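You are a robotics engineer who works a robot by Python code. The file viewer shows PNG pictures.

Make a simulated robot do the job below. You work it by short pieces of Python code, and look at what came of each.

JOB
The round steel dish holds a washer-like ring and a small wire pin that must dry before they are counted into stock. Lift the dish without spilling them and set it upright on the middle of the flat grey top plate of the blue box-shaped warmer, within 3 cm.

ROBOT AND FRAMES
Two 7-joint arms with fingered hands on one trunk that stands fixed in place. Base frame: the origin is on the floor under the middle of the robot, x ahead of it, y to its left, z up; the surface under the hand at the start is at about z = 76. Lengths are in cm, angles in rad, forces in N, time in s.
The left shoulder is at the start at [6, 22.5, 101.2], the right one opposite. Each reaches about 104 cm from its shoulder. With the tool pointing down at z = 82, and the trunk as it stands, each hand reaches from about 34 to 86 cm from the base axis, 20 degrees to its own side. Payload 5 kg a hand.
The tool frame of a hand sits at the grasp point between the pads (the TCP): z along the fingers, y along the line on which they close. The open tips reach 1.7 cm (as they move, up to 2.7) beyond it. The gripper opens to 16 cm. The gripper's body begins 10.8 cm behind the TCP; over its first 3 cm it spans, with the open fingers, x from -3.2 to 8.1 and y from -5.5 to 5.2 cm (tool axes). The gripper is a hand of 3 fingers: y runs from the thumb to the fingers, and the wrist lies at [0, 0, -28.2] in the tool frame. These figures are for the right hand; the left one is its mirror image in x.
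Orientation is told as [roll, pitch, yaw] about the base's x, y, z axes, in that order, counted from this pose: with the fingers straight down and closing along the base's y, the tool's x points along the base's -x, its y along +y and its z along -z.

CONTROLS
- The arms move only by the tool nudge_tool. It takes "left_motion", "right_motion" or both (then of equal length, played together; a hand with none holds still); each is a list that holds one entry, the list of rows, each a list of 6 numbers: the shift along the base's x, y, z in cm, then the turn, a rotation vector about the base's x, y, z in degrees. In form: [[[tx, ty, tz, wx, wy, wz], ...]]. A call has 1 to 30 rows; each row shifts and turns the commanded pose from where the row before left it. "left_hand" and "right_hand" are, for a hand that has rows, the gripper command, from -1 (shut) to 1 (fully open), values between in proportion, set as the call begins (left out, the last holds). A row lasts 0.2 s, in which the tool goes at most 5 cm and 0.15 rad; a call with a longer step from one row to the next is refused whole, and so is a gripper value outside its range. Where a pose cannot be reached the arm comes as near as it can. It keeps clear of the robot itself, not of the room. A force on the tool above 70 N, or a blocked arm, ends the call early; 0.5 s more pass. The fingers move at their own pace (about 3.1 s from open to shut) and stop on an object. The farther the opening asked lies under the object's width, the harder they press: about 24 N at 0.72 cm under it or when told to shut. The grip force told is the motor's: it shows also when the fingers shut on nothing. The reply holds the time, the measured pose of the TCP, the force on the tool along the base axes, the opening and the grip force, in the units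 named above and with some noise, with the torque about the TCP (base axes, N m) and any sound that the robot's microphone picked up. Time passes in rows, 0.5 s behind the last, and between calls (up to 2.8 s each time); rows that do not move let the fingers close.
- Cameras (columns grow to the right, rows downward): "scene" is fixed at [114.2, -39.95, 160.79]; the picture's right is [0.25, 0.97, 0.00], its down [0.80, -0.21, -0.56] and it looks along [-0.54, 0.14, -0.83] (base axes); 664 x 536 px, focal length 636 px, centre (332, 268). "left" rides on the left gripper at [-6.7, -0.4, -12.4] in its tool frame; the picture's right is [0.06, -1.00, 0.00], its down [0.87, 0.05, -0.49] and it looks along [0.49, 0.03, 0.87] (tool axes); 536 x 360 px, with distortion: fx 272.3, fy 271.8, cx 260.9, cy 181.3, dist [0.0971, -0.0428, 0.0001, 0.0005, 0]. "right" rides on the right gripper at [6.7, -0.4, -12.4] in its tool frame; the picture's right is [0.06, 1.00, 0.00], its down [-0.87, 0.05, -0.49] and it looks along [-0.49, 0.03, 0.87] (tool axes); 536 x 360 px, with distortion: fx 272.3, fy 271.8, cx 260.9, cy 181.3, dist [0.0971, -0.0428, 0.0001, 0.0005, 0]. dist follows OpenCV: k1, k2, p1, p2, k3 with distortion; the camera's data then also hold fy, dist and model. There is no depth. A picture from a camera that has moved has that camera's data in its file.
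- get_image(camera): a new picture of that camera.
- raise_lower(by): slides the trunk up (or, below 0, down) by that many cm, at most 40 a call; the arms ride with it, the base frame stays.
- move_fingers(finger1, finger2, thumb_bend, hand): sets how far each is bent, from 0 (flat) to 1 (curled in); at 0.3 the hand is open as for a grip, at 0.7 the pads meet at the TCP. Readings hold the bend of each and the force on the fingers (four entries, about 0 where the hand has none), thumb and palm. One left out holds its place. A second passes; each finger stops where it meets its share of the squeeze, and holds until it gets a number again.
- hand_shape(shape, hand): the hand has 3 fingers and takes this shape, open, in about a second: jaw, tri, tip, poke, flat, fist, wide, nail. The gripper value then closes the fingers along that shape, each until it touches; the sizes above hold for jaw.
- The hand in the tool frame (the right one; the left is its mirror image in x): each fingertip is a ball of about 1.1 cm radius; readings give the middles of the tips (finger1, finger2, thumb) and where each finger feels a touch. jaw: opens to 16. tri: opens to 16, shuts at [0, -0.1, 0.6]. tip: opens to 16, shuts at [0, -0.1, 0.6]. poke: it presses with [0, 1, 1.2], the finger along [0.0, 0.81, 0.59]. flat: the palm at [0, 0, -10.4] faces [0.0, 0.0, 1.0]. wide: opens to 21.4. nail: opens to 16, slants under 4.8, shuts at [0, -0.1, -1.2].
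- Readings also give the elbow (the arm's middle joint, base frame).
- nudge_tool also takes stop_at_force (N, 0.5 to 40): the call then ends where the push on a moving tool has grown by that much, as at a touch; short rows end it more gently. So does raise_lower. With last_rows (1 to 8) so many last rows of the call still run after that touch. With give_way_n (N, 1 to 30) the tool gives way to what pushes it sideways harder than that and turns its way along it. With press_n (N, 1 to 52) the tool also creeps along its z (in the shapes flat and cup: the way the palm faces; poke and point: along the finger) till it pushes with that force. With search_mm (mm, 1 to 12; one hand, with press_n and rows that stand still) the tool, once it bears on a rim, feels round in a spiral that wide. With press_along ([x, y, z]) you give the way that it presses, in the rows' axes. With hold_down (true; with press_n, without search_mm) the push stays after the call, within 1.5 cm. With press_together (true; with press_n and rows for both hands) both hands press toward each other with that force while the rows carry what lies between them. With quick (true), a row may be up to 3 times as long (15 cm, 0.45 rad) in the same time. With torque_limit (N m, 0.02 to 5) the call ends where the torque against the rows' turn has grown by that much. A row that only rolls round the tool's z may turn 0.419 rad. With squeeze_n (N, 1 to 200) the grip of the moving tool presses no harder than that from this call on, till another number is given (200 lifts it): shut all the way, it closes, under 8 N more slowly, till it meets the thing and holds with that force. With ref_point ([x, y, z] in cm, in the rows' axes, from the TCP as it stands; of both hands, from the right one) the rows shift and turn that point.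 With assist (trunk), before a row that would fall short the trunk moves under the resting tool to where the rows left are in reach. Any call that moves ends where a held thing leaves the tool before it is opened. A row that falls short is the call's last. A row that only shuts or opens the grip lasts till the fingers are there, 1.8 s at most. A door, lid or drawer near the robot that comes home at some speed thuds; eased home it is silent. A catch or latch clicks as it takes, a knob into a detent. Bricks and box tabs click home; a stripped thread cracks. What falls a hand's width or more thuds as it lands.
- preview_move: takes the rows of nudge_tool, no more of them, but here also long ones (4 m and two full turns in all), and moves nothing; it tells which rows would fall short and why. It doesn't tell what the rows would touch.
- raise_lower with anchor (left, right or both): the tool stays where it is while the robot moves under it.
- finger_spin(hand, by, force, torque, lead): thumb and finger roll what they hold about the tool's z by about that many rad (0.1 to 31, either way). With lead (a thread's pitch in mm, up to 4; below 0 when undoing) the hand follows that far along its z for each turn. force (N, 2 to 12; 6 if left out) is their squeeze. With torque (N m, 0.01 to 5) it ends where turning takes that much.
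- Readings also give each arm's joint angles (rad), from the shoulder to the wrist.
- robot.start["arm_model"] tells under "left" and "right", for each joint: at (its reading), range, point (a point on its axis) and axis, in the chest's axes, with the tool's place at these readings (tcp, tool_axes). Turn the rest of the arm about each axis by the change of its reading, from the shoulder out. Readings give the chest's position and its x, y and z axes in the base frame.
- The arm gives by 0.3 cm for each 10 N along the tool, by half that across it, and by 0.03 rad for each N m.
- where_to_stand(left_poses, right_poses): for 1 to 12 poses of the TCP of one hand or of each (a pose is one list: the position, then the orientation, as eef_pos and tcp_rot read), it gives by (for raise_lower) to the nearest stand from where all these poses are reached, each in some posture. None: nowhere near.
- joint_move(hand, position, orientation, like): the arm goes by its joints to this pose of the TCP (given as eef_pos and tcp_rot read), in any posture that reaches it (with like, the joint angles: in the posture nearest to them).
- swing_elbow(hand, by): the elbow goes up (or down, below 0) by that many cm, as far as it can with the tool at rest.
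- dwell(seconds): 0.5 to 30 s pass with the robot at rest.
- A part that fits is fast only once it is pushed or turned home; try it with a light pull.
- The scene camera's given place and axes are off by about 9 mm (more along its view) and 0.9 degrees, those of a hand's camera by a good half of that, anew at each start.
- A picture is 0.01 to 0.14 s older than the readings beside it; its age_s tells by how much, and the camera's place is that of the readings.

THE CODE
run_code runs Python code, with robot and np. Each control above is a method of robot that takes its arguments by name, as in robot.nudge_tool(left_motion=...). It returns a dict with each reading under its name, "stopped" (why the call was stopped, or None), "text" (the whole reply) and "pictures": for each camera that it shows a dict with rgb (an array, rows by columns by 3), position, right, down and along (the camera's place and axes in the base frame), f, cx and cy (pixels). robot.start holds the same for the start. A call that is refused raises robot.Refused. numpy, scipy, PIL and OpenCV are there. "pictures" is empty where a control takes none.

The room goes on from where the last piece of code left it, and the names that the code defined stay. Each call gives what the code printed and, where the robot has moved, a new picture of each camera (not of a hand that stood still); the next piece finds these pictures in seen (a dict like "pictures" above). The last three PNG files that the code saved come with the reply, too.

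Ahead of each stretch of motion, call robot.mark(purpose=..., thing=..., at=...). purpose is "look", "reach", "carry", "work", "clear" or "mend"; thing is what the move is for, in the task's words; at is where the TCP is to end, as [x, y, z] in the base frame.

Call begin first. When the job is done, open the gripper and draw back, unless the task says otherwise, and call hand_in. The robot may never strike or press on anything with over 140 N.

Request:
begin()

```text
The code runs in /workdir/runs/start0.
time: 0.0
left_eef_pos: [61.92, 3.86, 97.94]
left_tcp_rot: [0.0, 0.0, 0.0]
left_wrist_force: [0.7, -0.3, -0.2]
left_moment: [0.01, -0.01, 0.01]
left_width: 15.98
left_gripper_force: 0.1
left_shape: jaw
left_bend: [0.3, 0.3, 0.3]
left_finger forces: [0.0, 0.1, 0.0, 0.0, 0.0, 0.0]
left_fingertips: [[-1.48, 9.12, 0.61], [1.53, 9.02, 0.53], [0.06, -9.18, 0.48]]
left_joint angles: [-0.583, 0.689, -0.244, 1.342, -0.614, 1.503, 1.583]
left_elbow: [30.17, 18.26, 133.13]
right_eef_pos: [52.94, -51.15, 103.67]
right_tcp_rot: [0.0, 0.0, -0.002]
right_wrist_force: [0.4, -0.3, -0.1]
right_moment: [0.0, 0.01, 0.02]
right_width: 15.97
right_gripper_force: 0.1
right_shape: jaw
right_bend: [0.3, 0.3, 0.3]
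right_finger forces: [0.0, 0.0, 0.0, 0.0, 0.0, 0.1]
right_fingertips: [[1.56, 9.03, 0.65], [-1.53, 8.95, 0.67], [-0.01, -9.17, 0.57]]
right_joint angles: [0.384, 0.264, 0.061, 1.395, -0.85, 1.653, -2.342]
right_elbow: [19.2, -40.16, 134.86]
trunk travel left (down, up): [-40.0, 19.0]
chest position: [0.03, -0.09, 101.2]
chest axes: [[1.0, -0.0002, -0.0001], [0.0002, 1.0, 0.0001], [0.0001, -0.0001, 1.0]]
at 0 s; pictures: scene, right, left
```

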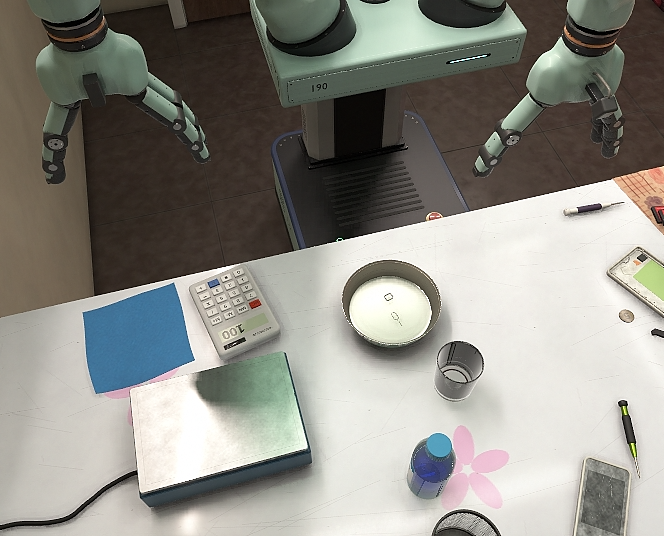

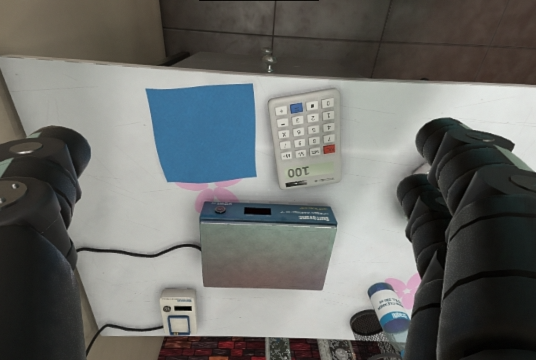

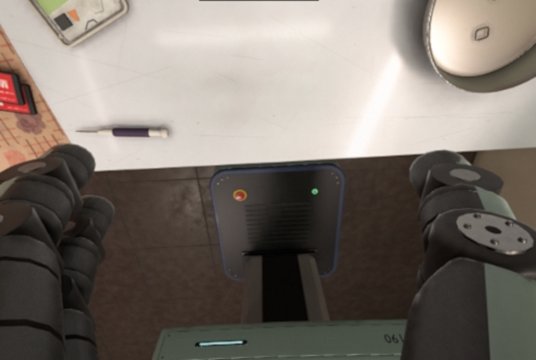

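```python
import numpy as np, cv2
from PIL import Image
S=robot.start
print(S.keys())
for k,p in S['pictures'].items():
    print(k,{a:(b if a!='rgb' else b.shape) for a,b in p.items()})
print(S['arm_model'])
def crop(p,x0,y0,x1,y1,s,name):
    im=Image.fromarray(p['rgb']).crop((x0,y0,x1,y1)).resize(((x1-x0)*s,(y1-y0)*s),Image.BICUBIC); im.save(name)
P=S['pictures']
crop(P['scene'],320,240,500,420,6,'a.png')
crop(P['scene'],110,330,330,520,5,'b.png')
crop(P['right'],140,160,420,350,4,'c.png')
```

```text
dict_keys(['stopped', 'text', 'time', 'left_eef_pos', 'left_tcp_rot', 'left_wrist_force', 'left_moment', 'left_width', 'left_gripper_force', 'left_shape', 'left_bend', 'left_finger forces', 'left_fingertips', 'left_joint angles', 'left_elbow', 'right_eef_pos', 'right_tcp_rot', 'right_wrist_force', 'right_moment', 'right_width', 'right_gripper_force', 'right_shape', 'right_bend', 'right_finger forces', 'right_fingertips', 'right_joint angles', 'right_elbow', 'trunk travel left (down, up)', 'chest position', 'chest axes', 'pictures', 'arm_model'])
scene {'position': array([114.2 , -39.95, 160.79]), 'right': array([0.2544, 0.9671, 0.    ]), 'down': array([ 0.8031, -0.2113, -0.5571]), 'along': array([-0.5387,  0.1417, -0.8305]), 'f': 635.6, 'cx': 332.0, 'cy': 268.0, 'age_s': 0.05, 'rgb': (536, 664, 3)}
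right {'position': array([ 46.24, -51.39, 116.11]), 'right': array([-6.060e-02,  9.981e-01,  8.000e-04]), 'down': array([0.8688, 0.0522, 0.4924]), 'along': array([ 0.4915,  0.0306, -0.8703]), 'f': 272.3, 'cx': 260.9, 'cy': 181.3, 'fy': 271.8, 'dist': array([ 0.0971, -0.0428,  0.0001,  0.0005,  0.    ]), 'model': 'radial', 'age_s': 0.031, 'rgb': (360, 536, 3)}
left {'position': array([ 68.6 ,   3.4 , 110.42]), 'right': array([-6.30e-02, -9.98e-01,  1.00e-04]), 'down': array([-0.869 ,  0.0549,  0.4919]), 'along': array([-0.4909,  0.0309, -0.8707]), 'f': 272.3, 'cx': 260.9, 'cy': 181.3, 'fy': 271.8, 'dist': array([ 0.0971, -0.0428,  0.0001,  0.0005,  0.    ]), 'model': 'radial', 'age_s': 0.053, 'rgb': (360, 536, 3)}
{'left': {'at': [-0.58311, 0.68871, -0.244, 1.34146, -0.6147, 1.50203, 1.58214], 'range': [[-2.25147, 2.25147], [-1.46608, 2.05949], [-2.56563, 2.56563], [0.03491, 2.56563], [-2.86234, 2.86234], [-2.86234, 2.86234], [-3.00197, 3.00197]], 'point': [[5.99, 16.64, -16.04], [5.99, 22.49, 0.01], [12.38, 21.72, 10.19], [30.25, 18.33, 31.99], [41.3, 13.78, 32.23], [61.95, 3.85, 24.98], [61.95, 3.85, 17.98]], 'axis': [[-0.0001, 0.343, 0.9393], [0.5507, 0.7841, -0.2863], [-0.5305, 0.0639, -0.8453], [0.3786, 0.91, -0.1688], [-0.8592, 0.4134, 0.3016], [0.01, 0.8659, 0.5001], [-0.0001, 0.0001, 1.0]], 'slides': [False, False, False, False, False, False, False], 'tcp': [61.95, 3.84, -3.19], 'tool_axes': [[-1.0, 0.0001, -0.0001], [0.0001, 1.0, -0.0001], [0.0001, -0.0001, -1.0]]}, 'right': {'at': [0.38327, 0.26337, 0.06144, 1.39382, -0.85032, 1.6523, -2.34276], 'range': [[-2.25147, 2.25147], [-1.46608, 2.05949], [-2.56563, 2.56563], [0.03491, 2.56563], [-2.86234, 2.86234], [-2.86234, 2.86234], [-3.00197, 3.00197]], 'point': [[5.99, -16.62, -16.03], [5.99, -22.47, 0.01], [8.9, -27.56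, 10.54], [19.25, -40.2, 33.75], [30.23, -44.71, 35.2], [52.94, -51.13, 30.67], [52.94, -51.13, 23.67]], 'axis': [[0.0001, 0.3428, -0.9394], [0.3739, 0.8712, 0.318], [0.2413, -0.4224, 0.8737], [0.3182, 0.885, 0.34], [0.945, -0.2672, -0.1887], [0.6049, 0.62, -0.4997], [0.0005, 0.0002, -1.0]], 'slides': [False, False, False, False, False, False, False], 'tcp': [52.95, -51.12, 2.49], 'tool_axes': [[-1.0, 0.0009, -0.0005], [0.0009, 1.0, 0.0002], [0.0005, 0.0002, -1.0]]}}
at 0 s; pictures: a.png, b.png, c.png
```

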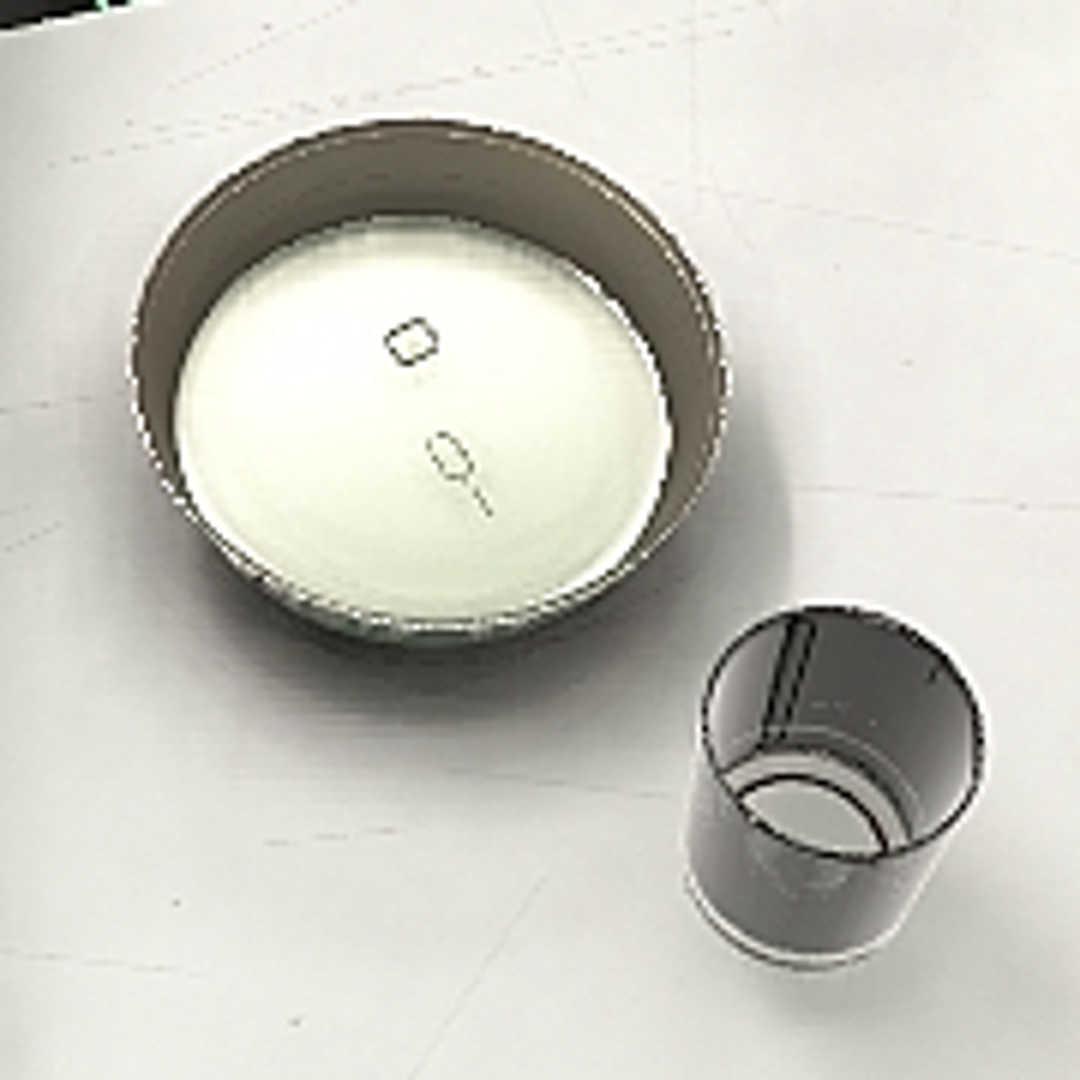

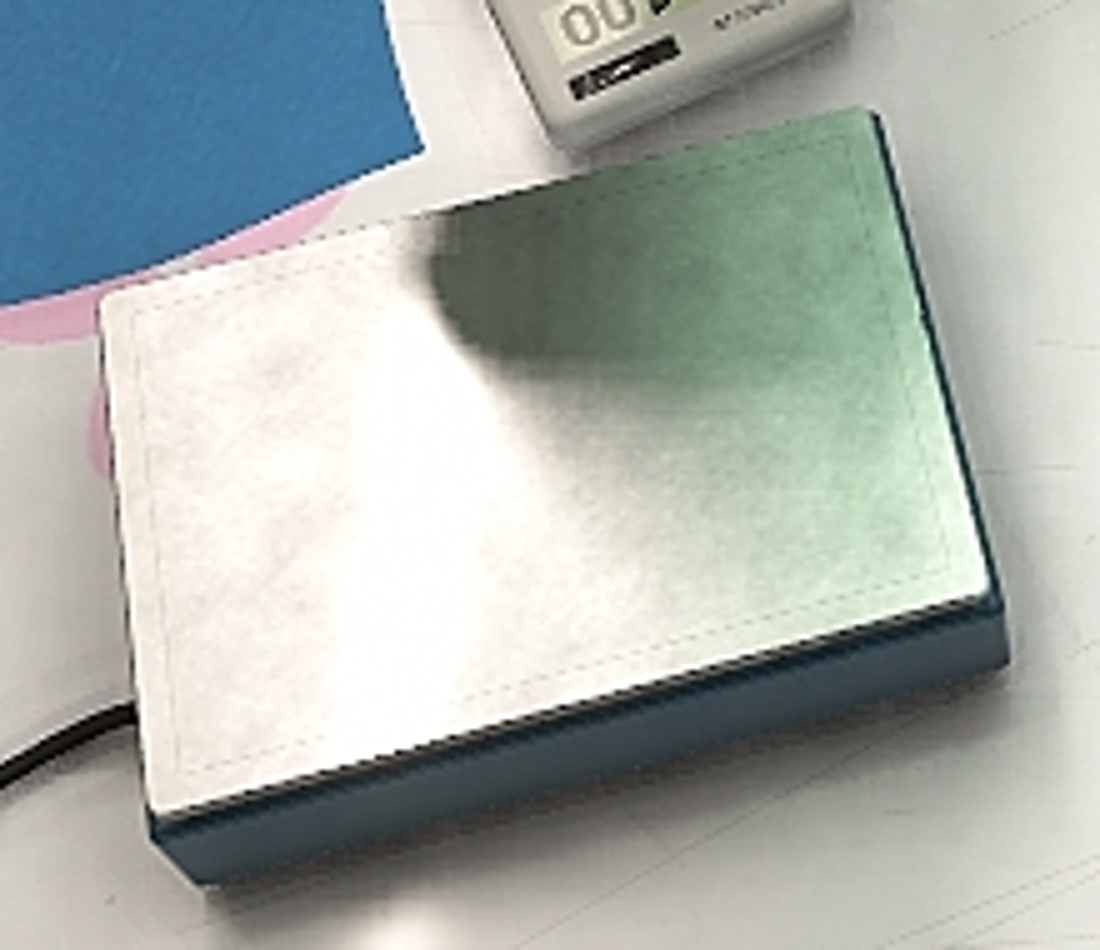

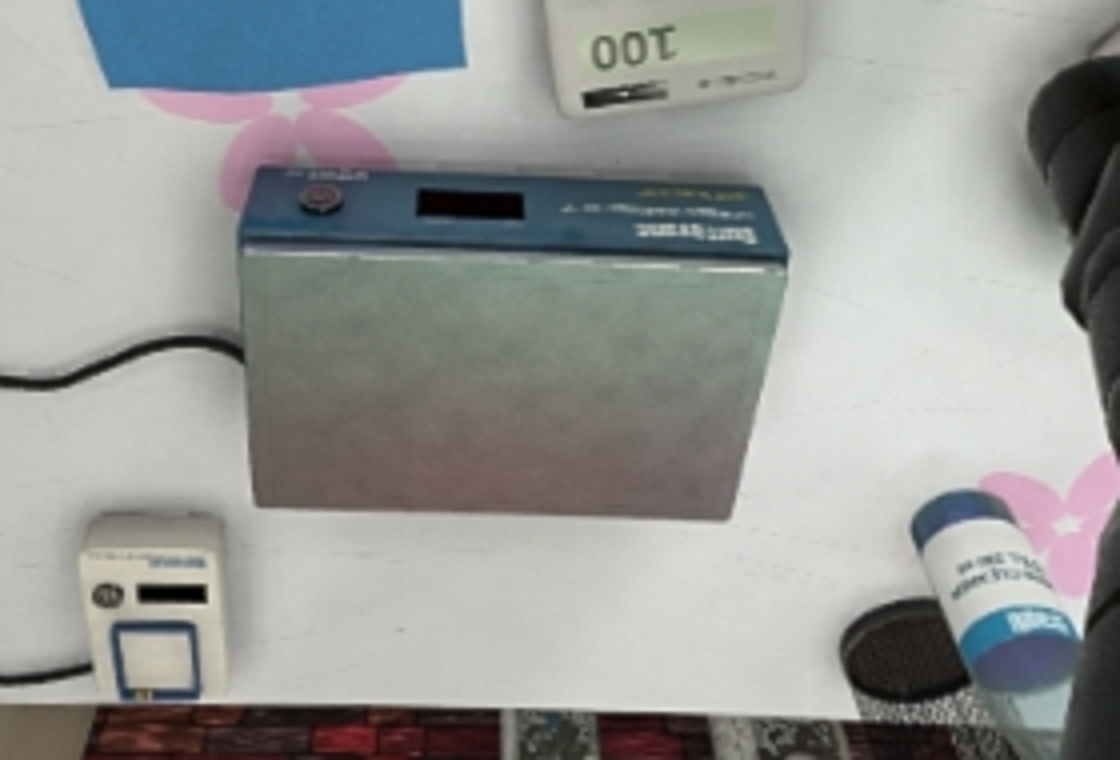

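```python
def ray(p,u,v):
    if 'dist' in p:
        K=np.array([[p['f'],0,p['cx']],[0,p['fy'],p['cy']],[0,0,1]])
        x,y=cv2.undistortPoints(np.array([[[u,v]]],float),K,np.array(p['dist']))[0,0]
    else:
        x,y=(u-p['cx'])/p['f'],(v-p['cy'])/p['f']
    d=p['along']+x*p['right']+y*p['down']
    return np.array(p['position'],float),d/np.linalg.norm(d)
def onz(p,u,v,z):
    o,d=ray(p,u,v); return o+d*(z-o[2])/d[2]
def proj(p,X):
    X=np.atleast_2d(X)-p['position']
    c=np.stack([X@p['right'],X@p['down'],X@p['along']],1)
    if 'dist' in p:
        K=np.array([[p['f'],0,p['cx']],[0,p['fy'],p['cy']],[0,0,1]])
        return cv2.projectPoints(c,np.zeros(3),np.zeros(3),K,np.array(p['dist']))[0][:,0]
    return c[:,:2]/c[:,2:]*p['f']+[p['cx'],p['cy']]
def tri(*rs):
    A=np.zeros((3,3));b=np.zeros(3)
    for o,d in rs:
        M=np.eye(3)-np.outer(d,d);A+=M;b+=M@o
    X=np.linalg.solve(A,b)
    return X,[np.linalg.norm(np.cross(X-o,d)) for o,d in rs]
sc=lambda x,y:(110+x/5-.5,330+y/5-.5)
rc=lambda x,y:(140+x/4-.5,160+y/4-.5)
pairs=[((103,295),(243,249)),((872,106),(786,268)),((990,590),(733,520)),((155,815),(255,505))]
for a,b in pairs:
    X,e=tri(ray(P['scene'],*sc(*a)),ray(P['right'],*rc(*b))); print(X.round(2),np.round(e,2))
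print('cloth')
for a,b in [((83,312),(146,88)),((175,283),(253,83)),((194,360),(256.5,176)),((96,393),(167,181.5))]:
    X,e=tri(ray(P['scene'],*a),ray(P['right'],*b)); print(X.round(2),np.round(e,2))
crop(P['left'],400,0,536,120,7,'a.png')
crop(P['left'],0,0,240,200,4,'b.png')
crop(P['scene'],540,170,664,350,6,'c.png')
```

```text
[ 74.15 -58.5   80.77] [0.96 0.96]
[ 74.06 -36.8   80.51] [0.52 0.52]
[ 88.39 -36.8   81.15] [0.47 0.47]
[ 88.43 -58.38  81.22] [1.03 1.03]
cloth
[ 55.47 -66.4   73.79] [1.2 1.2]
[ 53.66 -51.33  73.02] [0.75 0.75]
[ 68.83 -50.05  74.13] [0.7 0.7]
[ 70.46 -64.86  74.79] [1.18 1.18]
at 0 s; pictures: a.png, b.png, c.png
```

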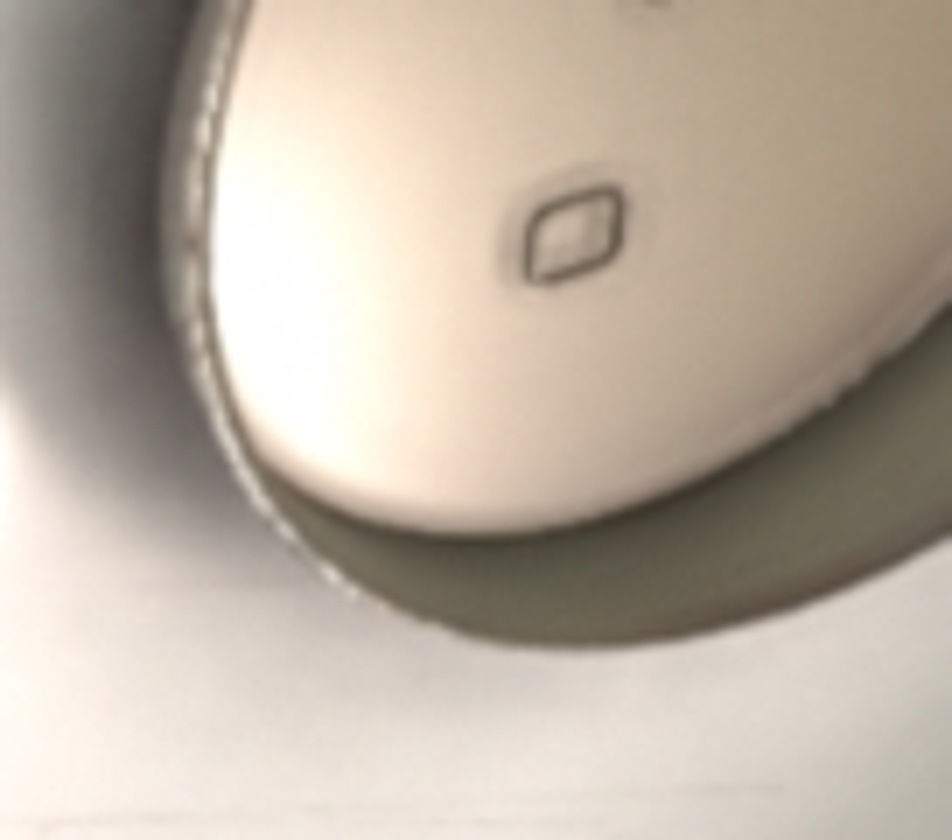

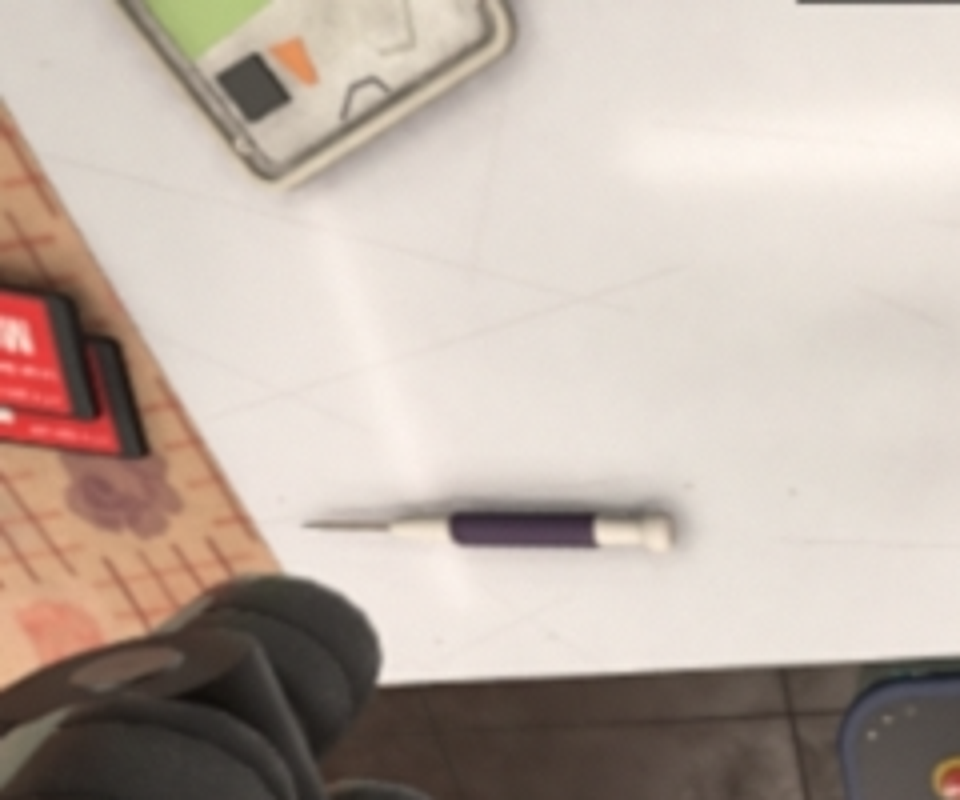

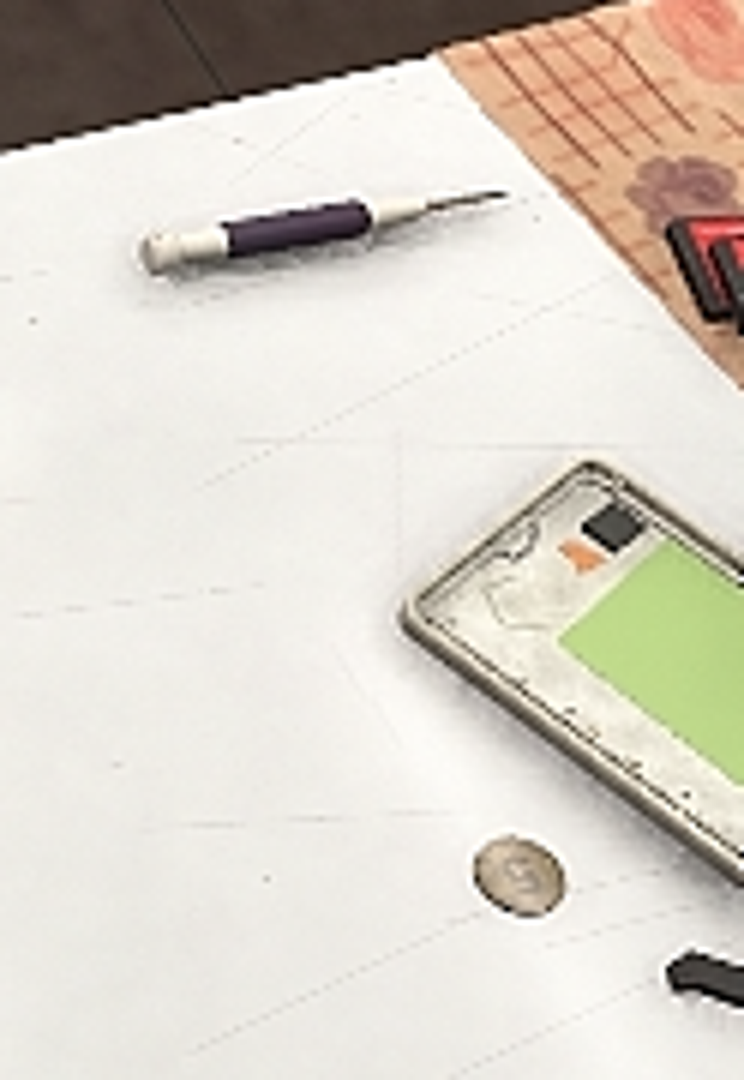

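```python
from scipy.spatial.transform import Rotation as Rot
R0=np.diag([-1.,1,-1])
def toolR(rpy): return Rot.from_euler('xyz',rpy).as_matrix()@R0
tips={}
for h in ['left','right']:
    R=toolR(S[h+'_tcp_rot']); 
    tips[h]=np.array(S[h+'_eef_pos'])+np.array(S[h+'_fingertips'])@R.T
    print(h,tips[h],proj(P['scene'],tips[h]))
def cropm(p,x0,y0,x1,y1,s,name,pts=(),col=(255,0,0),r=2):
    im=np.array(Image.fromarray(p['rgb']).crop((x0,y0,x1,y1)).resize(((x1-x0)*s,(y1-y0)*s),Image.BICUBIC))
    for u,v in pts:
        cv2.circle(im,(int(round((u+.5-x0)*s)),int(round((v+.5-y0)*s))),r,col,-1)
    Image.fromarray(im).save(name)
cropm(P['scene'],20,100,230,210,5,'a.png',proj(P['scene'],tips['right']),r=4)
cropm(P['scene'],450,90,650,200,5,'b.png',proj(P['scene'],tips['left']),r=4)
cropm(P['scene'],70,250,300,410,5,'c.png')
```

```text
left [[63.4  12.98 97.33]
 [60.39 12.88 97.41]
 [61.86 -5.32 97.46]] [[609.73641807 147.31013902]
 [598.78223315 131.98777174]
 [481.6352376  163.64347986]]
right [[ 51.39806311 -42.11689806 103.02      ]
 [ 54.48789693 -42.2030779  103.        ]
 [ 52.93165999 -60.32000166 103.1       ]] [[191.06134459 129.22713353]
 [193.72497703 146.32944129]
 [ 44.57222505 164.05204784]]
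at 0 s; pictures: a.png, b.png, c.png
```

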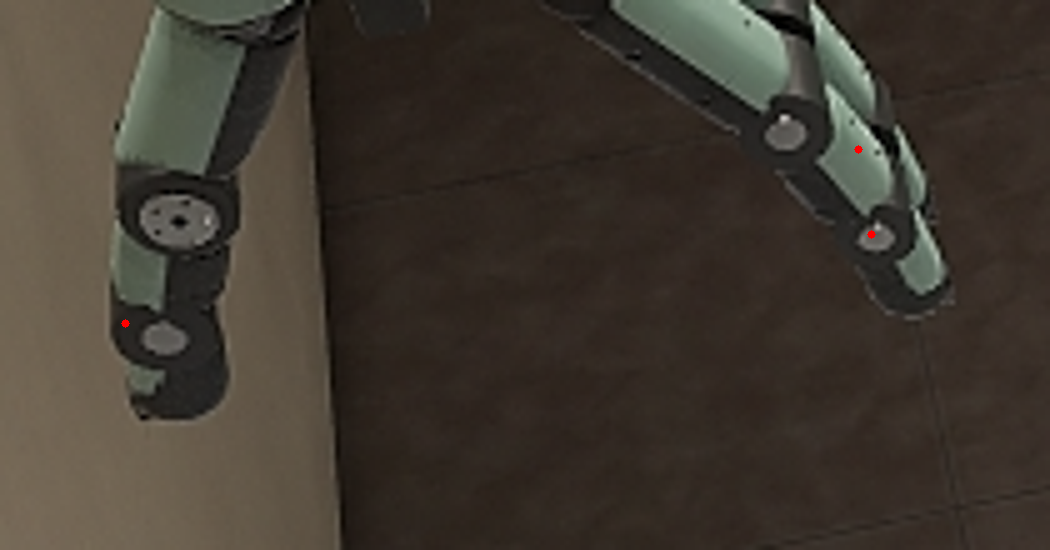

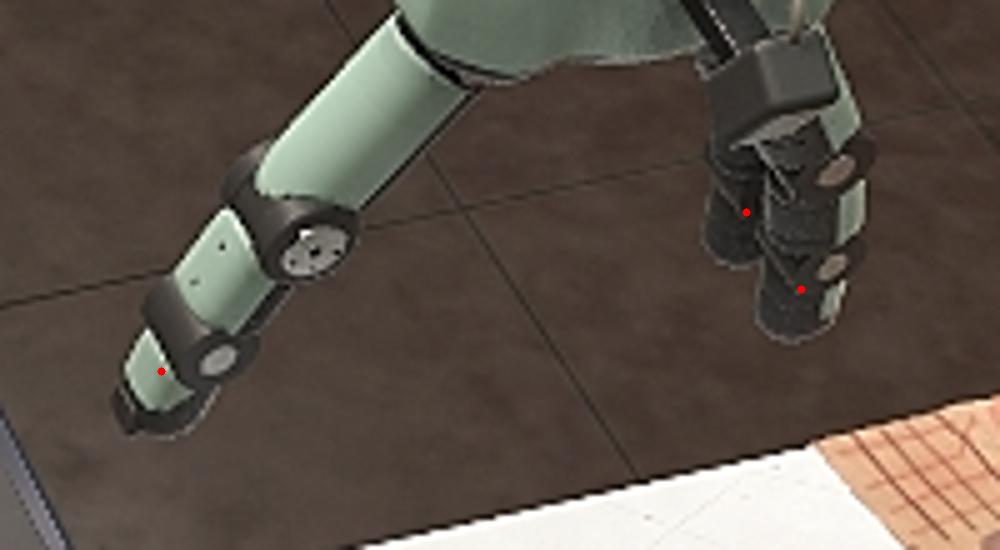

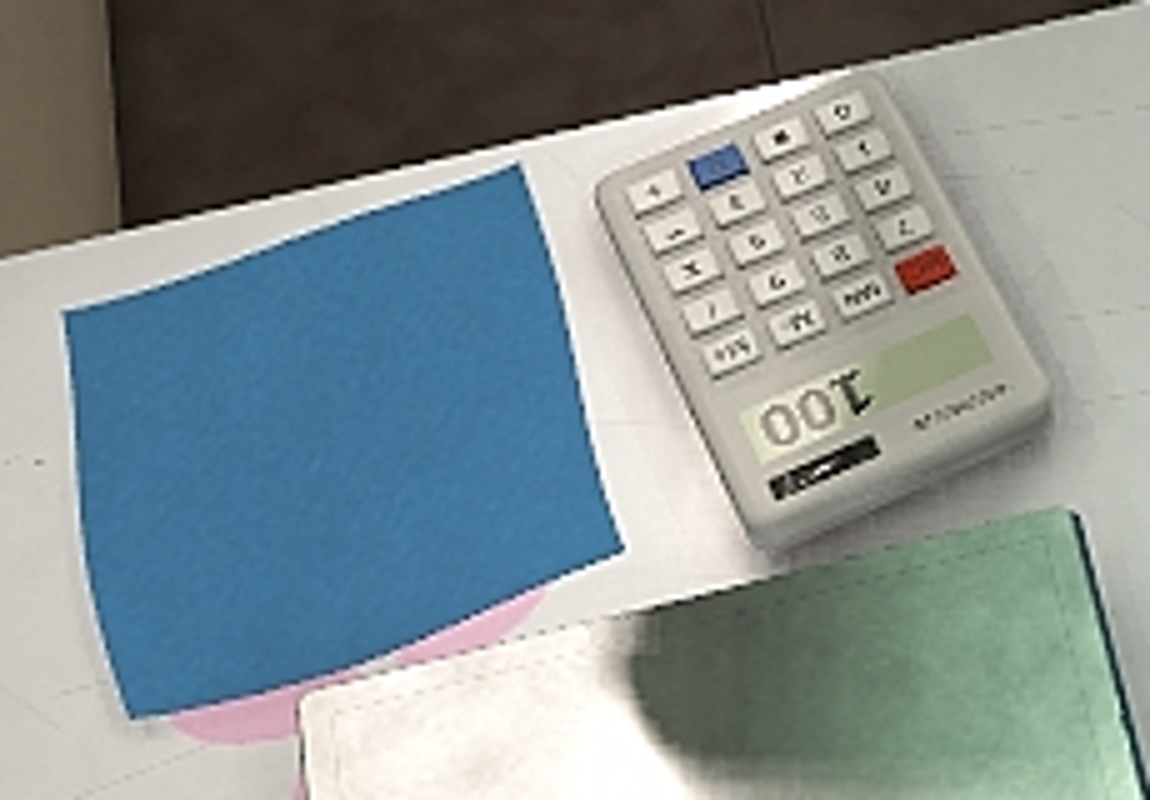

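```python
cropm(P['right'],135,70,355,220,5,'a.png')
cropm(P['scene'],390,410,540,536,6,'b.png')
cropm(P['right'],340,140,450,350,5,'c.png')
```

```text
at 0 s; pictures: a.png, b.png, c.png
```

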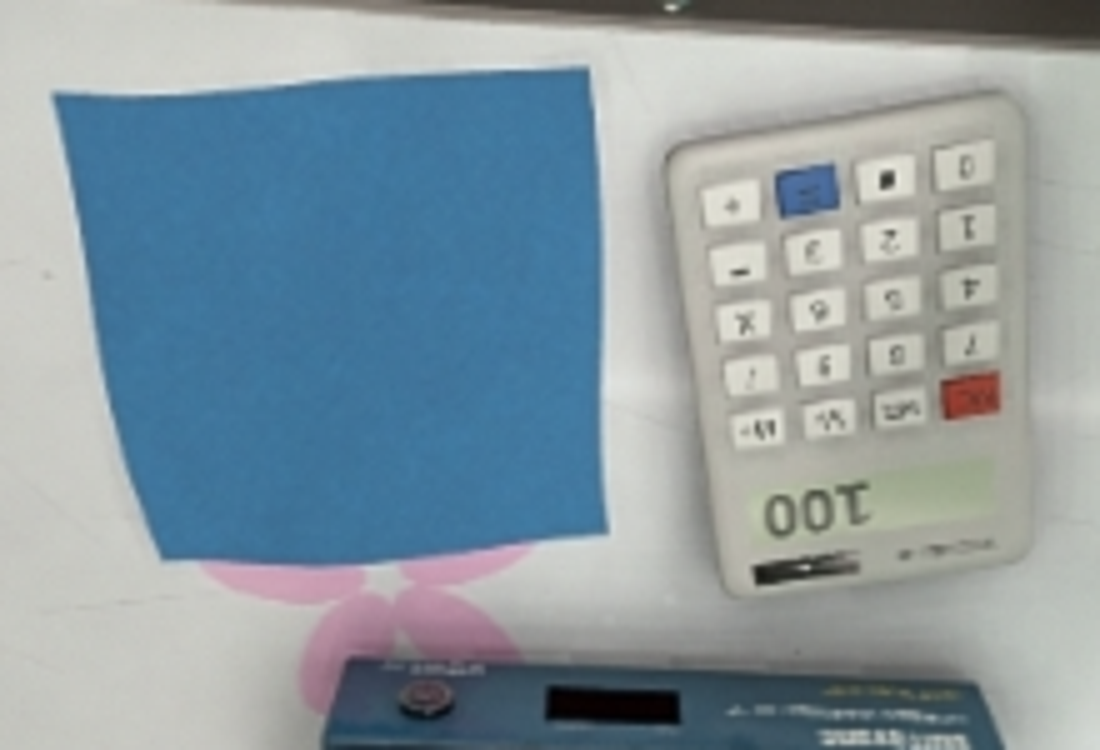

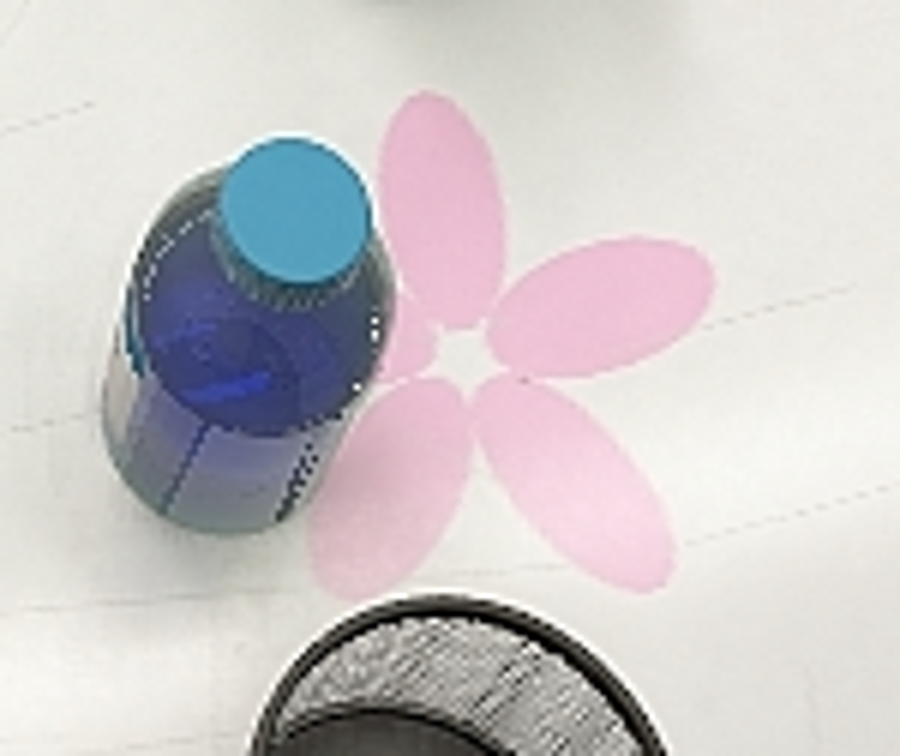

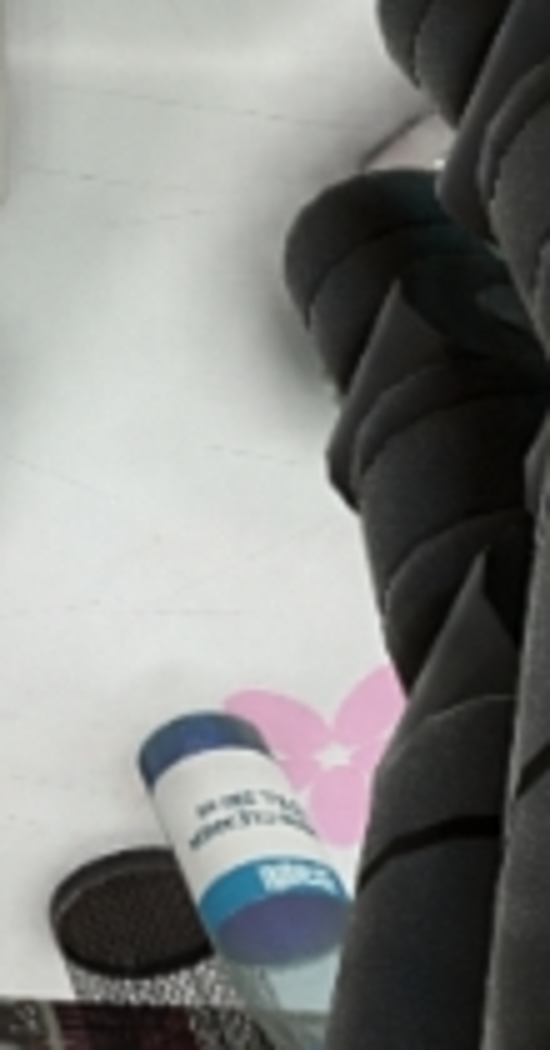

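```python
from scipy.optimize import least_squares
def cp(x0,y0,s): return lambda x,y:(x0+x/s-.5,y0+y/s-.5)
s1=cp(70,250,5); r1=cp(135,70,5); s2=cp(390,410,6); r2=cp(340,140,5); s3=cp(540,170,6); l3=cp(0,0,4); s4=cp(320,240,6); l4=cp(400,0,7)
sa=cp(20,100,5); sb=cp(450,90,5)
# name: (obs dict, height above the table or None, sigma)
F={
'c1':({'scene':s1(63,312),'right':r1(52,92)},0.15,.2),
'c2':({'scene':s1(521,162),'right':r1(589,66)},0.15,.2),
'c3':({'scene':s1(625,548),'right':r1(608,533)},0.15,.2),
'c4':({'scene':s1(131,720),'right':r1(162,559)},0.15,.2),
'bk':({'scene':s1(717,165),'right':r1(808,190)},None,0),
'rk':({'scene':s1(926,268),'right':r1(971,397)},None,0),
'dot':({'scene':s1(782,137),'right':r1(887,180)},None,0),
'spk':({'scene':s1(39,462),'right':r1(47,274)},0,.05),
'fl':({'scene':s2(467,356),'right':r2(333,755)},0,.05),
'ring':({'scene':s4(411,341),'left':l4(575,235)},0.35,.2),
'tip':({'scene':s3(508,194),'left':l3(303,525)},0.3,.3),
'pu1':({'scene':s3(224,240),'left':l3(596,530)},0.6,.3),
'pu2':({'scene':s3(370,216),'left':l3(450,529)},0.6,.3),
'chip':({'scene':s3(613,527),'left':l3(253,87)},None,0),
'or':({'scene':s3(580,555),'left':l3(296,58)},None,0),
'gr':({'scene':s3(668,540),'left':l3(197,58)},None,0),
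}
for i,(a,b) in enumerate(pairs): F['p%d'%i]=({'scene':sc(*a),'right':rc(*b)},None,0)
known=[(tips['right'][2],sa(178,375)),(tips['right'][1],sa(908,276)),(tips['left'][2],sb(162,391)),(tips['left'][0],sb(796,299)),(tips['left'][1],sb(740,228))]
def adj(p,d):
    q=dict(p); Rm=Rot.from_rotvec(d[3:]).as_matrix()
    q['position']=p['position']+d[:3]
    for k in ['right','down','along']: q[k]=Rm@p[k]
    return q
names=list(F); cams=['scene','right','left']
X0=np.array([tri(*[ray(P[c],*uv) for c,uv in F[n][0].items()])[0] for n in names])
def res(x):
    C={c:adj(P[c],x[6*i:6*i+6]) for i,c in enumerate(cams)}
    zt=x[18]; X=x[19:].reshape(-1,3); r=[]
    for i,c in enumerate(cams):
        k=1 if i==0 else .55
        r+=list(x[6*i:6*i+3]/(0.6*k))+list(x[6*i+3:6*i+6]/(np.radians(.6)*k))
    r.append((zt-76)/0.7)
    for n,Xi in zip(names,X):
        o,h,sg=F[n]
        for c,uv in o.items(): r+=list((proj(C[c],Xi)[0]-uv)/0.6)
        if h is not None: r.append((Xi[2]-zt-h)/sg)
    zs=X[-4:,2]; r+=list((zs-zs.mean())/.05)
    for Xk,uv in known: r+=list((proj(C['scene'],Xk)[0]-uv)/1.5)
    return np.array(r)
sol=least_squares(res,np.r_[np.zeros(18),76,X0.ravel()])
x=sol.x; print(sol.cost, x[:18].reshape(3,6).round(4), 'table',x[18])
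for n,Xi in zip(names,x[19:].reshape(-1,3)): print(n,Xi.round(2))
C={c:adj(P[c],x[6*i:6*i+6]) for i,c in enumerate(cams)}
print(res(x).round(1))
zt=x[18]; plate=x[19:].reshape(-1,3)[-4:]; print(plate.mean(0))
```

```text
19.647702543515468 [[ 9.8330e-01 -5.7750e-01  1.0682e+00 -8.7000e-03  1.3900e-02 -8.9000e-03]
 [ 6.1840e-01  3.2800e-01 -2.6590e-01  1.0800e-02 -3.4000e-03 -3.0000e-03]
 [ 4.0000e-04 -1.1220e-01 -7.6720e-01 -2.0000e-04 -3.1000e-03  7.0000e-04]] table 76.10333451509202
c1 [ 55.54 -66.01  76.2 ]
c2 [ 53.87 -51.39  76.27]
c3 [ 68.48 -50.15  76.22]
c4 [ 70.16 -64.75  76.29]
bk [ 56.57 -45.18  77.55]
rk [ 62.37 -39.57  77.9 ]
dot [ 56.16 -43.03  77.66]
spk [ 60.72 -67.01  76.1 ]
fl [ 94.51 -17.15  76.1 ]
ring [ 66.11 -19.11  76.71]
tip [58.53 26.75 76.4 ]
pu1 [58.   17.92 76.6 ]
pu2 [58.27 22.34 76.57]
chip [69.87 23.47 76.23]
or [70.44 22.16 76.19]
gr [70.56 24.76 76.01]
p0 [ 73.74 -58.52  82.1 ]
p1 [ 73.72 -37.26  82.08]
p2 [ 88.02 -37.27  82.12]
p3 [ 88.   -58.54  82.11]
[ 1.6 -1.   1.8 -0.8  1.3 -0.9  1.9  1.  -0.8  1.9 -0.6 -0.5  0.  -0.3
 -2.3 -0.  -0.5  0.1  0.1 -0.1 -0.2  0.   0.1 -0.3 -0.   0.   0.  -0.
  0.1 -0.1 -0.   0.1  0.1 -0.2 -0.3  0.1  0.4 -0.1  0.2  0.4 -0.2 -0.4
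  0.   0.  -0.  -0.   0.   0.1 -0.  -0.1  0.  -0.2  0.   0.2 -0.   0.
 -0.2 -0.   0.3  0.3 -0.1 -0.5  0.5 -0.3  0.   1.3  0.5 -0.2  0.3 -0.1
 -0.   0.7 -0.3  0.5 -0.  -0.4  0.  -0.5  0.1 -0.3 -0.4  0.  -0.   0.
 -0.   0.1 -0.   0.1 -0.  -0.7  0.3 -0.4  0.1  0.1  0.  -0.1 -0.  -0.7
 -0.2  0.7  0.7  1.1 -0.3 -1.6 -0.3 -0.4  0.2  0.6 -0.3  0.  -0.4  0.3
  0.2  0.1  0.3 -0.4  0.5  0.7  0.3  0.   0.7  0.1  0.2]
[ 80.86812573 -47.89582462  82.10308832]
at 0 s; pictures: none, as the robot has not moved
```

```python
rim_s=[s4(*a) for a in [(420,118),(300,139),(200,212),(140,315),(130,380),(150,460),(210,540),(300,598),(430,632),(540,614),(640,560),(705,475),(731,385),(712,290),(640,200),(540,140)]]
rim_l=[l4(*a) for a in [(228,30),(195,150),(186,260),(198,370),(250,490),(350,597),(450,635),(570,652),(700,637),(830,595),(945,540)]]
def circ(c,r,n=720):
    t=np.linspace(0,2*np.pi,n); return np.stack([c[0]+r*np.cos(t),c[1]+r*np.sin(t),np.full(n,c[2])],1)
def cres(q,obs):
    r=[]
    for cam,pts in obs:
        for uv in pts:
            X=onz(cam,*uv,q[2]); r.append(np.hypot(*(X[:2]-q[:2]))-q[3])
    return np.array(r)
so=least_squares(cres,[67,-19,79,7],args=([(C['scene'],rim_s),(C['left'],rim_l)],)); print('rim',so.x,so.fun.round(2)); rim=so.x
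fl_s=[s4(*a) for a in [(410,217),(300,237),(215,305),(176,400),(185,480),(520,235),(610,295),(660,375),(671,440),(650,520)]]
fl_l=[l4(*a) for a in [(260,455),(350,512),(480,536),(600,517),(720,467),(830,402),(940,315)]]
so=least_squares(cres,[67,-19,77,6],args=([(C['scene'],fl_s),(C['left'],fl_l)],)); print('floor',so.x,so.fun.round(2))
gl=[s4(*a) for a in [(835,604),(750,630),(703,715),(735,805),(800,848),(865,860),(950,825),(985,745),(960,670),(900,620)]]
gb=[s4(*a) for a in [(688,885),(720,935),(770,963),(815,969),(870,955),(905,925)]]
so=least_squares(lambda q:cres([q[0],q[1],zt,q[2]],[(C['scene'],gb)]),[80,-15,3]); print('glass base',so.x)
for z in [82,83,84,85,86]:
    so=least_squares(lambda q:cres([q[0],q[1],z,q[2]],[(C['scene'],gl)]),[80,-15,3]); print('glass',z,so.x)
bb=[s2(*a) for a in [(104,420),(130,485),(180,522),(235,534),(290,518)]]
so=least_squares(lambda q:cres([q[0],q[1],zt,q[2]],[(C['scene'],bb)]),[93,-22,3]); print('bottle base',so.x)
for z in [86,88,90,92]: print(z,onz(C['scene'],*s2(296,210),z))
cropm(P['scene'],320,240,500,420,6,'a.png',proj(C['scene'],circ(rim[:3],rim[3],90)))
cropm(P['left'],400,0,536,120,7,'b.png',proj(C['left'],circ(rim[:3],rim[3],90)))
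```

```text
rim [ 68.40214327 -19.52637164  79.50612634   7.55745019] [-0.01 -0.03 -0.23 -0.13  0.02  0.06  0.04  0.    0.11 -0.01 -0.05 -0.1
  0.04  0.09 -0.01  0.01 -0.12 -0.03 -0.    0.02 -0.01  0.07  0.03  0.06
  0.06  0.04  0.05]
floor [ 68.42596985 -19.52799467  76.67325391   6.41065171] [-0.09  0.02 -0.04 -0.02 -0.    0.01  0.01  0.    0.01 -0.02  0.01  0.01
  0.04  0.02 -0.04 -0.01  0.09]
glass base [ 82.2848732  -14.41287381   2.89153878]
glass 82 [ 81.83711515 -14.08811904   3.23512321]
glass 83 [ 82.25468227 -14.41919812   3.19461235]
glass 84 [ 82.67224939 -14.7502772    3.1541015 ]
glass 85 [ 83.0898165  -15.08135629   3.11359064]
glass 86 [ 83.50738362 -15.41243537   3.07307979]
bottle base [ 94.23615514 -22.85389289   2.62876144]
86 [ 93.24359316 -22.05122615  86.        ]
88 [ 93.82203235 -22.53835268  88.        ]
90 [ 94.40047154 -23.02547922  90.        ]
92 [ 94.97891072 -23.51260575  92.        ]
at 0 s; pictures: a.png, b.png
```

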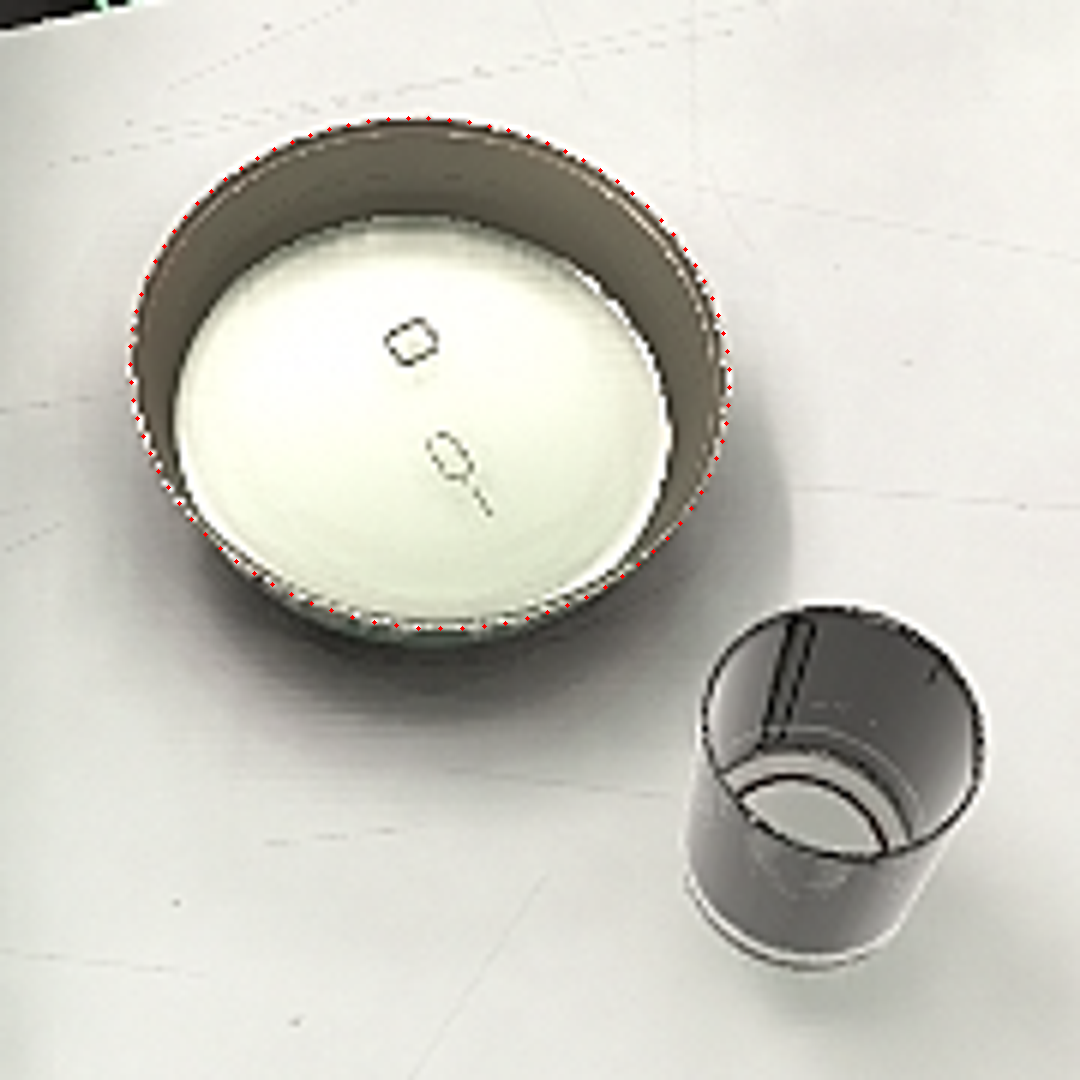

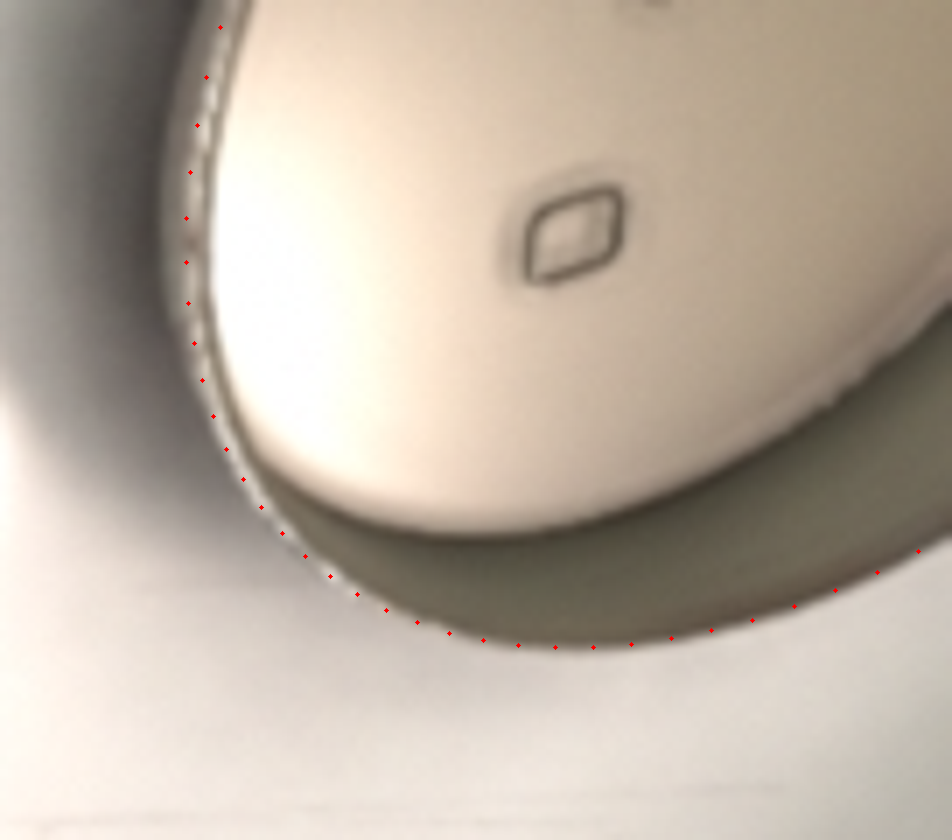

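```python
def onx(p,uv,xx):
    o,d=ray(p,*uv); return o+d*(xx-o[0])/d[0]
tr=np.array(S['right_eef_pos']); tl=np.array(S['left_eef_pos'])
for off in [1.0,1.4]:
    print('off',off)
    for n,uv,xx in [('Rth mid',sa(178,220),tr[0]+off),('Rth dist',sa(165,338),tr[0]+off),('Rf mid',sa(785,131),tr[0]+1.5+off),('Rf dist',sa(876,237),tr[0]+1.5+off)]:
        print(n,(onx(C['scene'],uv,xx)-tr).round(2))
    for n,uv,xx in [('Lth mid',sb(315,252),tl[0]+off),('Lth dist',sb(219,358),tl[0]+off),('Lf mid',sb(836,170),tl[0]+1.5+off),('Lf dist',sb(832,266),tl[0]+1.5+off)]:
        print(n,(onx(C['scene'],uv,xx)-tl).round(2))
cropm(P['scene'],20,10,230,200,5,'a.png',proj(C['scene'],tips['right']),r=4)
cropm(P['scene'],450,10,650,200,5,'b.png',proj(C['scene'],tips['left']),r=4)
Image.fromarray(np.clip((P['left']['rgb']/255.)**.6*255,0,255).astype('uint8')).resize((1072,720),Image.BICUBIC).save('c.png')
```

```text
off 1.0
Rth mid [ 1.   -7.11  5.24]
Rth dist [ 1.   -8.7   1.71]
Rf mid [2.5  7.1  5.73]
Rf dist [2.5  8.53 1.86]
Lth mid [ 1.   -6.61  5.12]
Lth dist [ 1.   -8.58  1.78]
Lf mid [2.5  7.27 5.74]
Lf dist [2.5  8.66 1.93]
off 1.4
Rth mid [ 1.4  -7.    5.58]
Rth dist [ 1.4  -8.57  2.08]
Rf mid [2.9  7.12 6.08]
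Rf dist [2.9  8.55 2.23]
Lth mid [ 1.4  -6.9   5.57]
Lth dist [ 1.4  -8.86  2.26]
Lf mid [2.9  6.86 6.2 ]
Lf dist [2.9  8.24 2.42]
at 0 s; pictures: a.png, b.png, c.png
```

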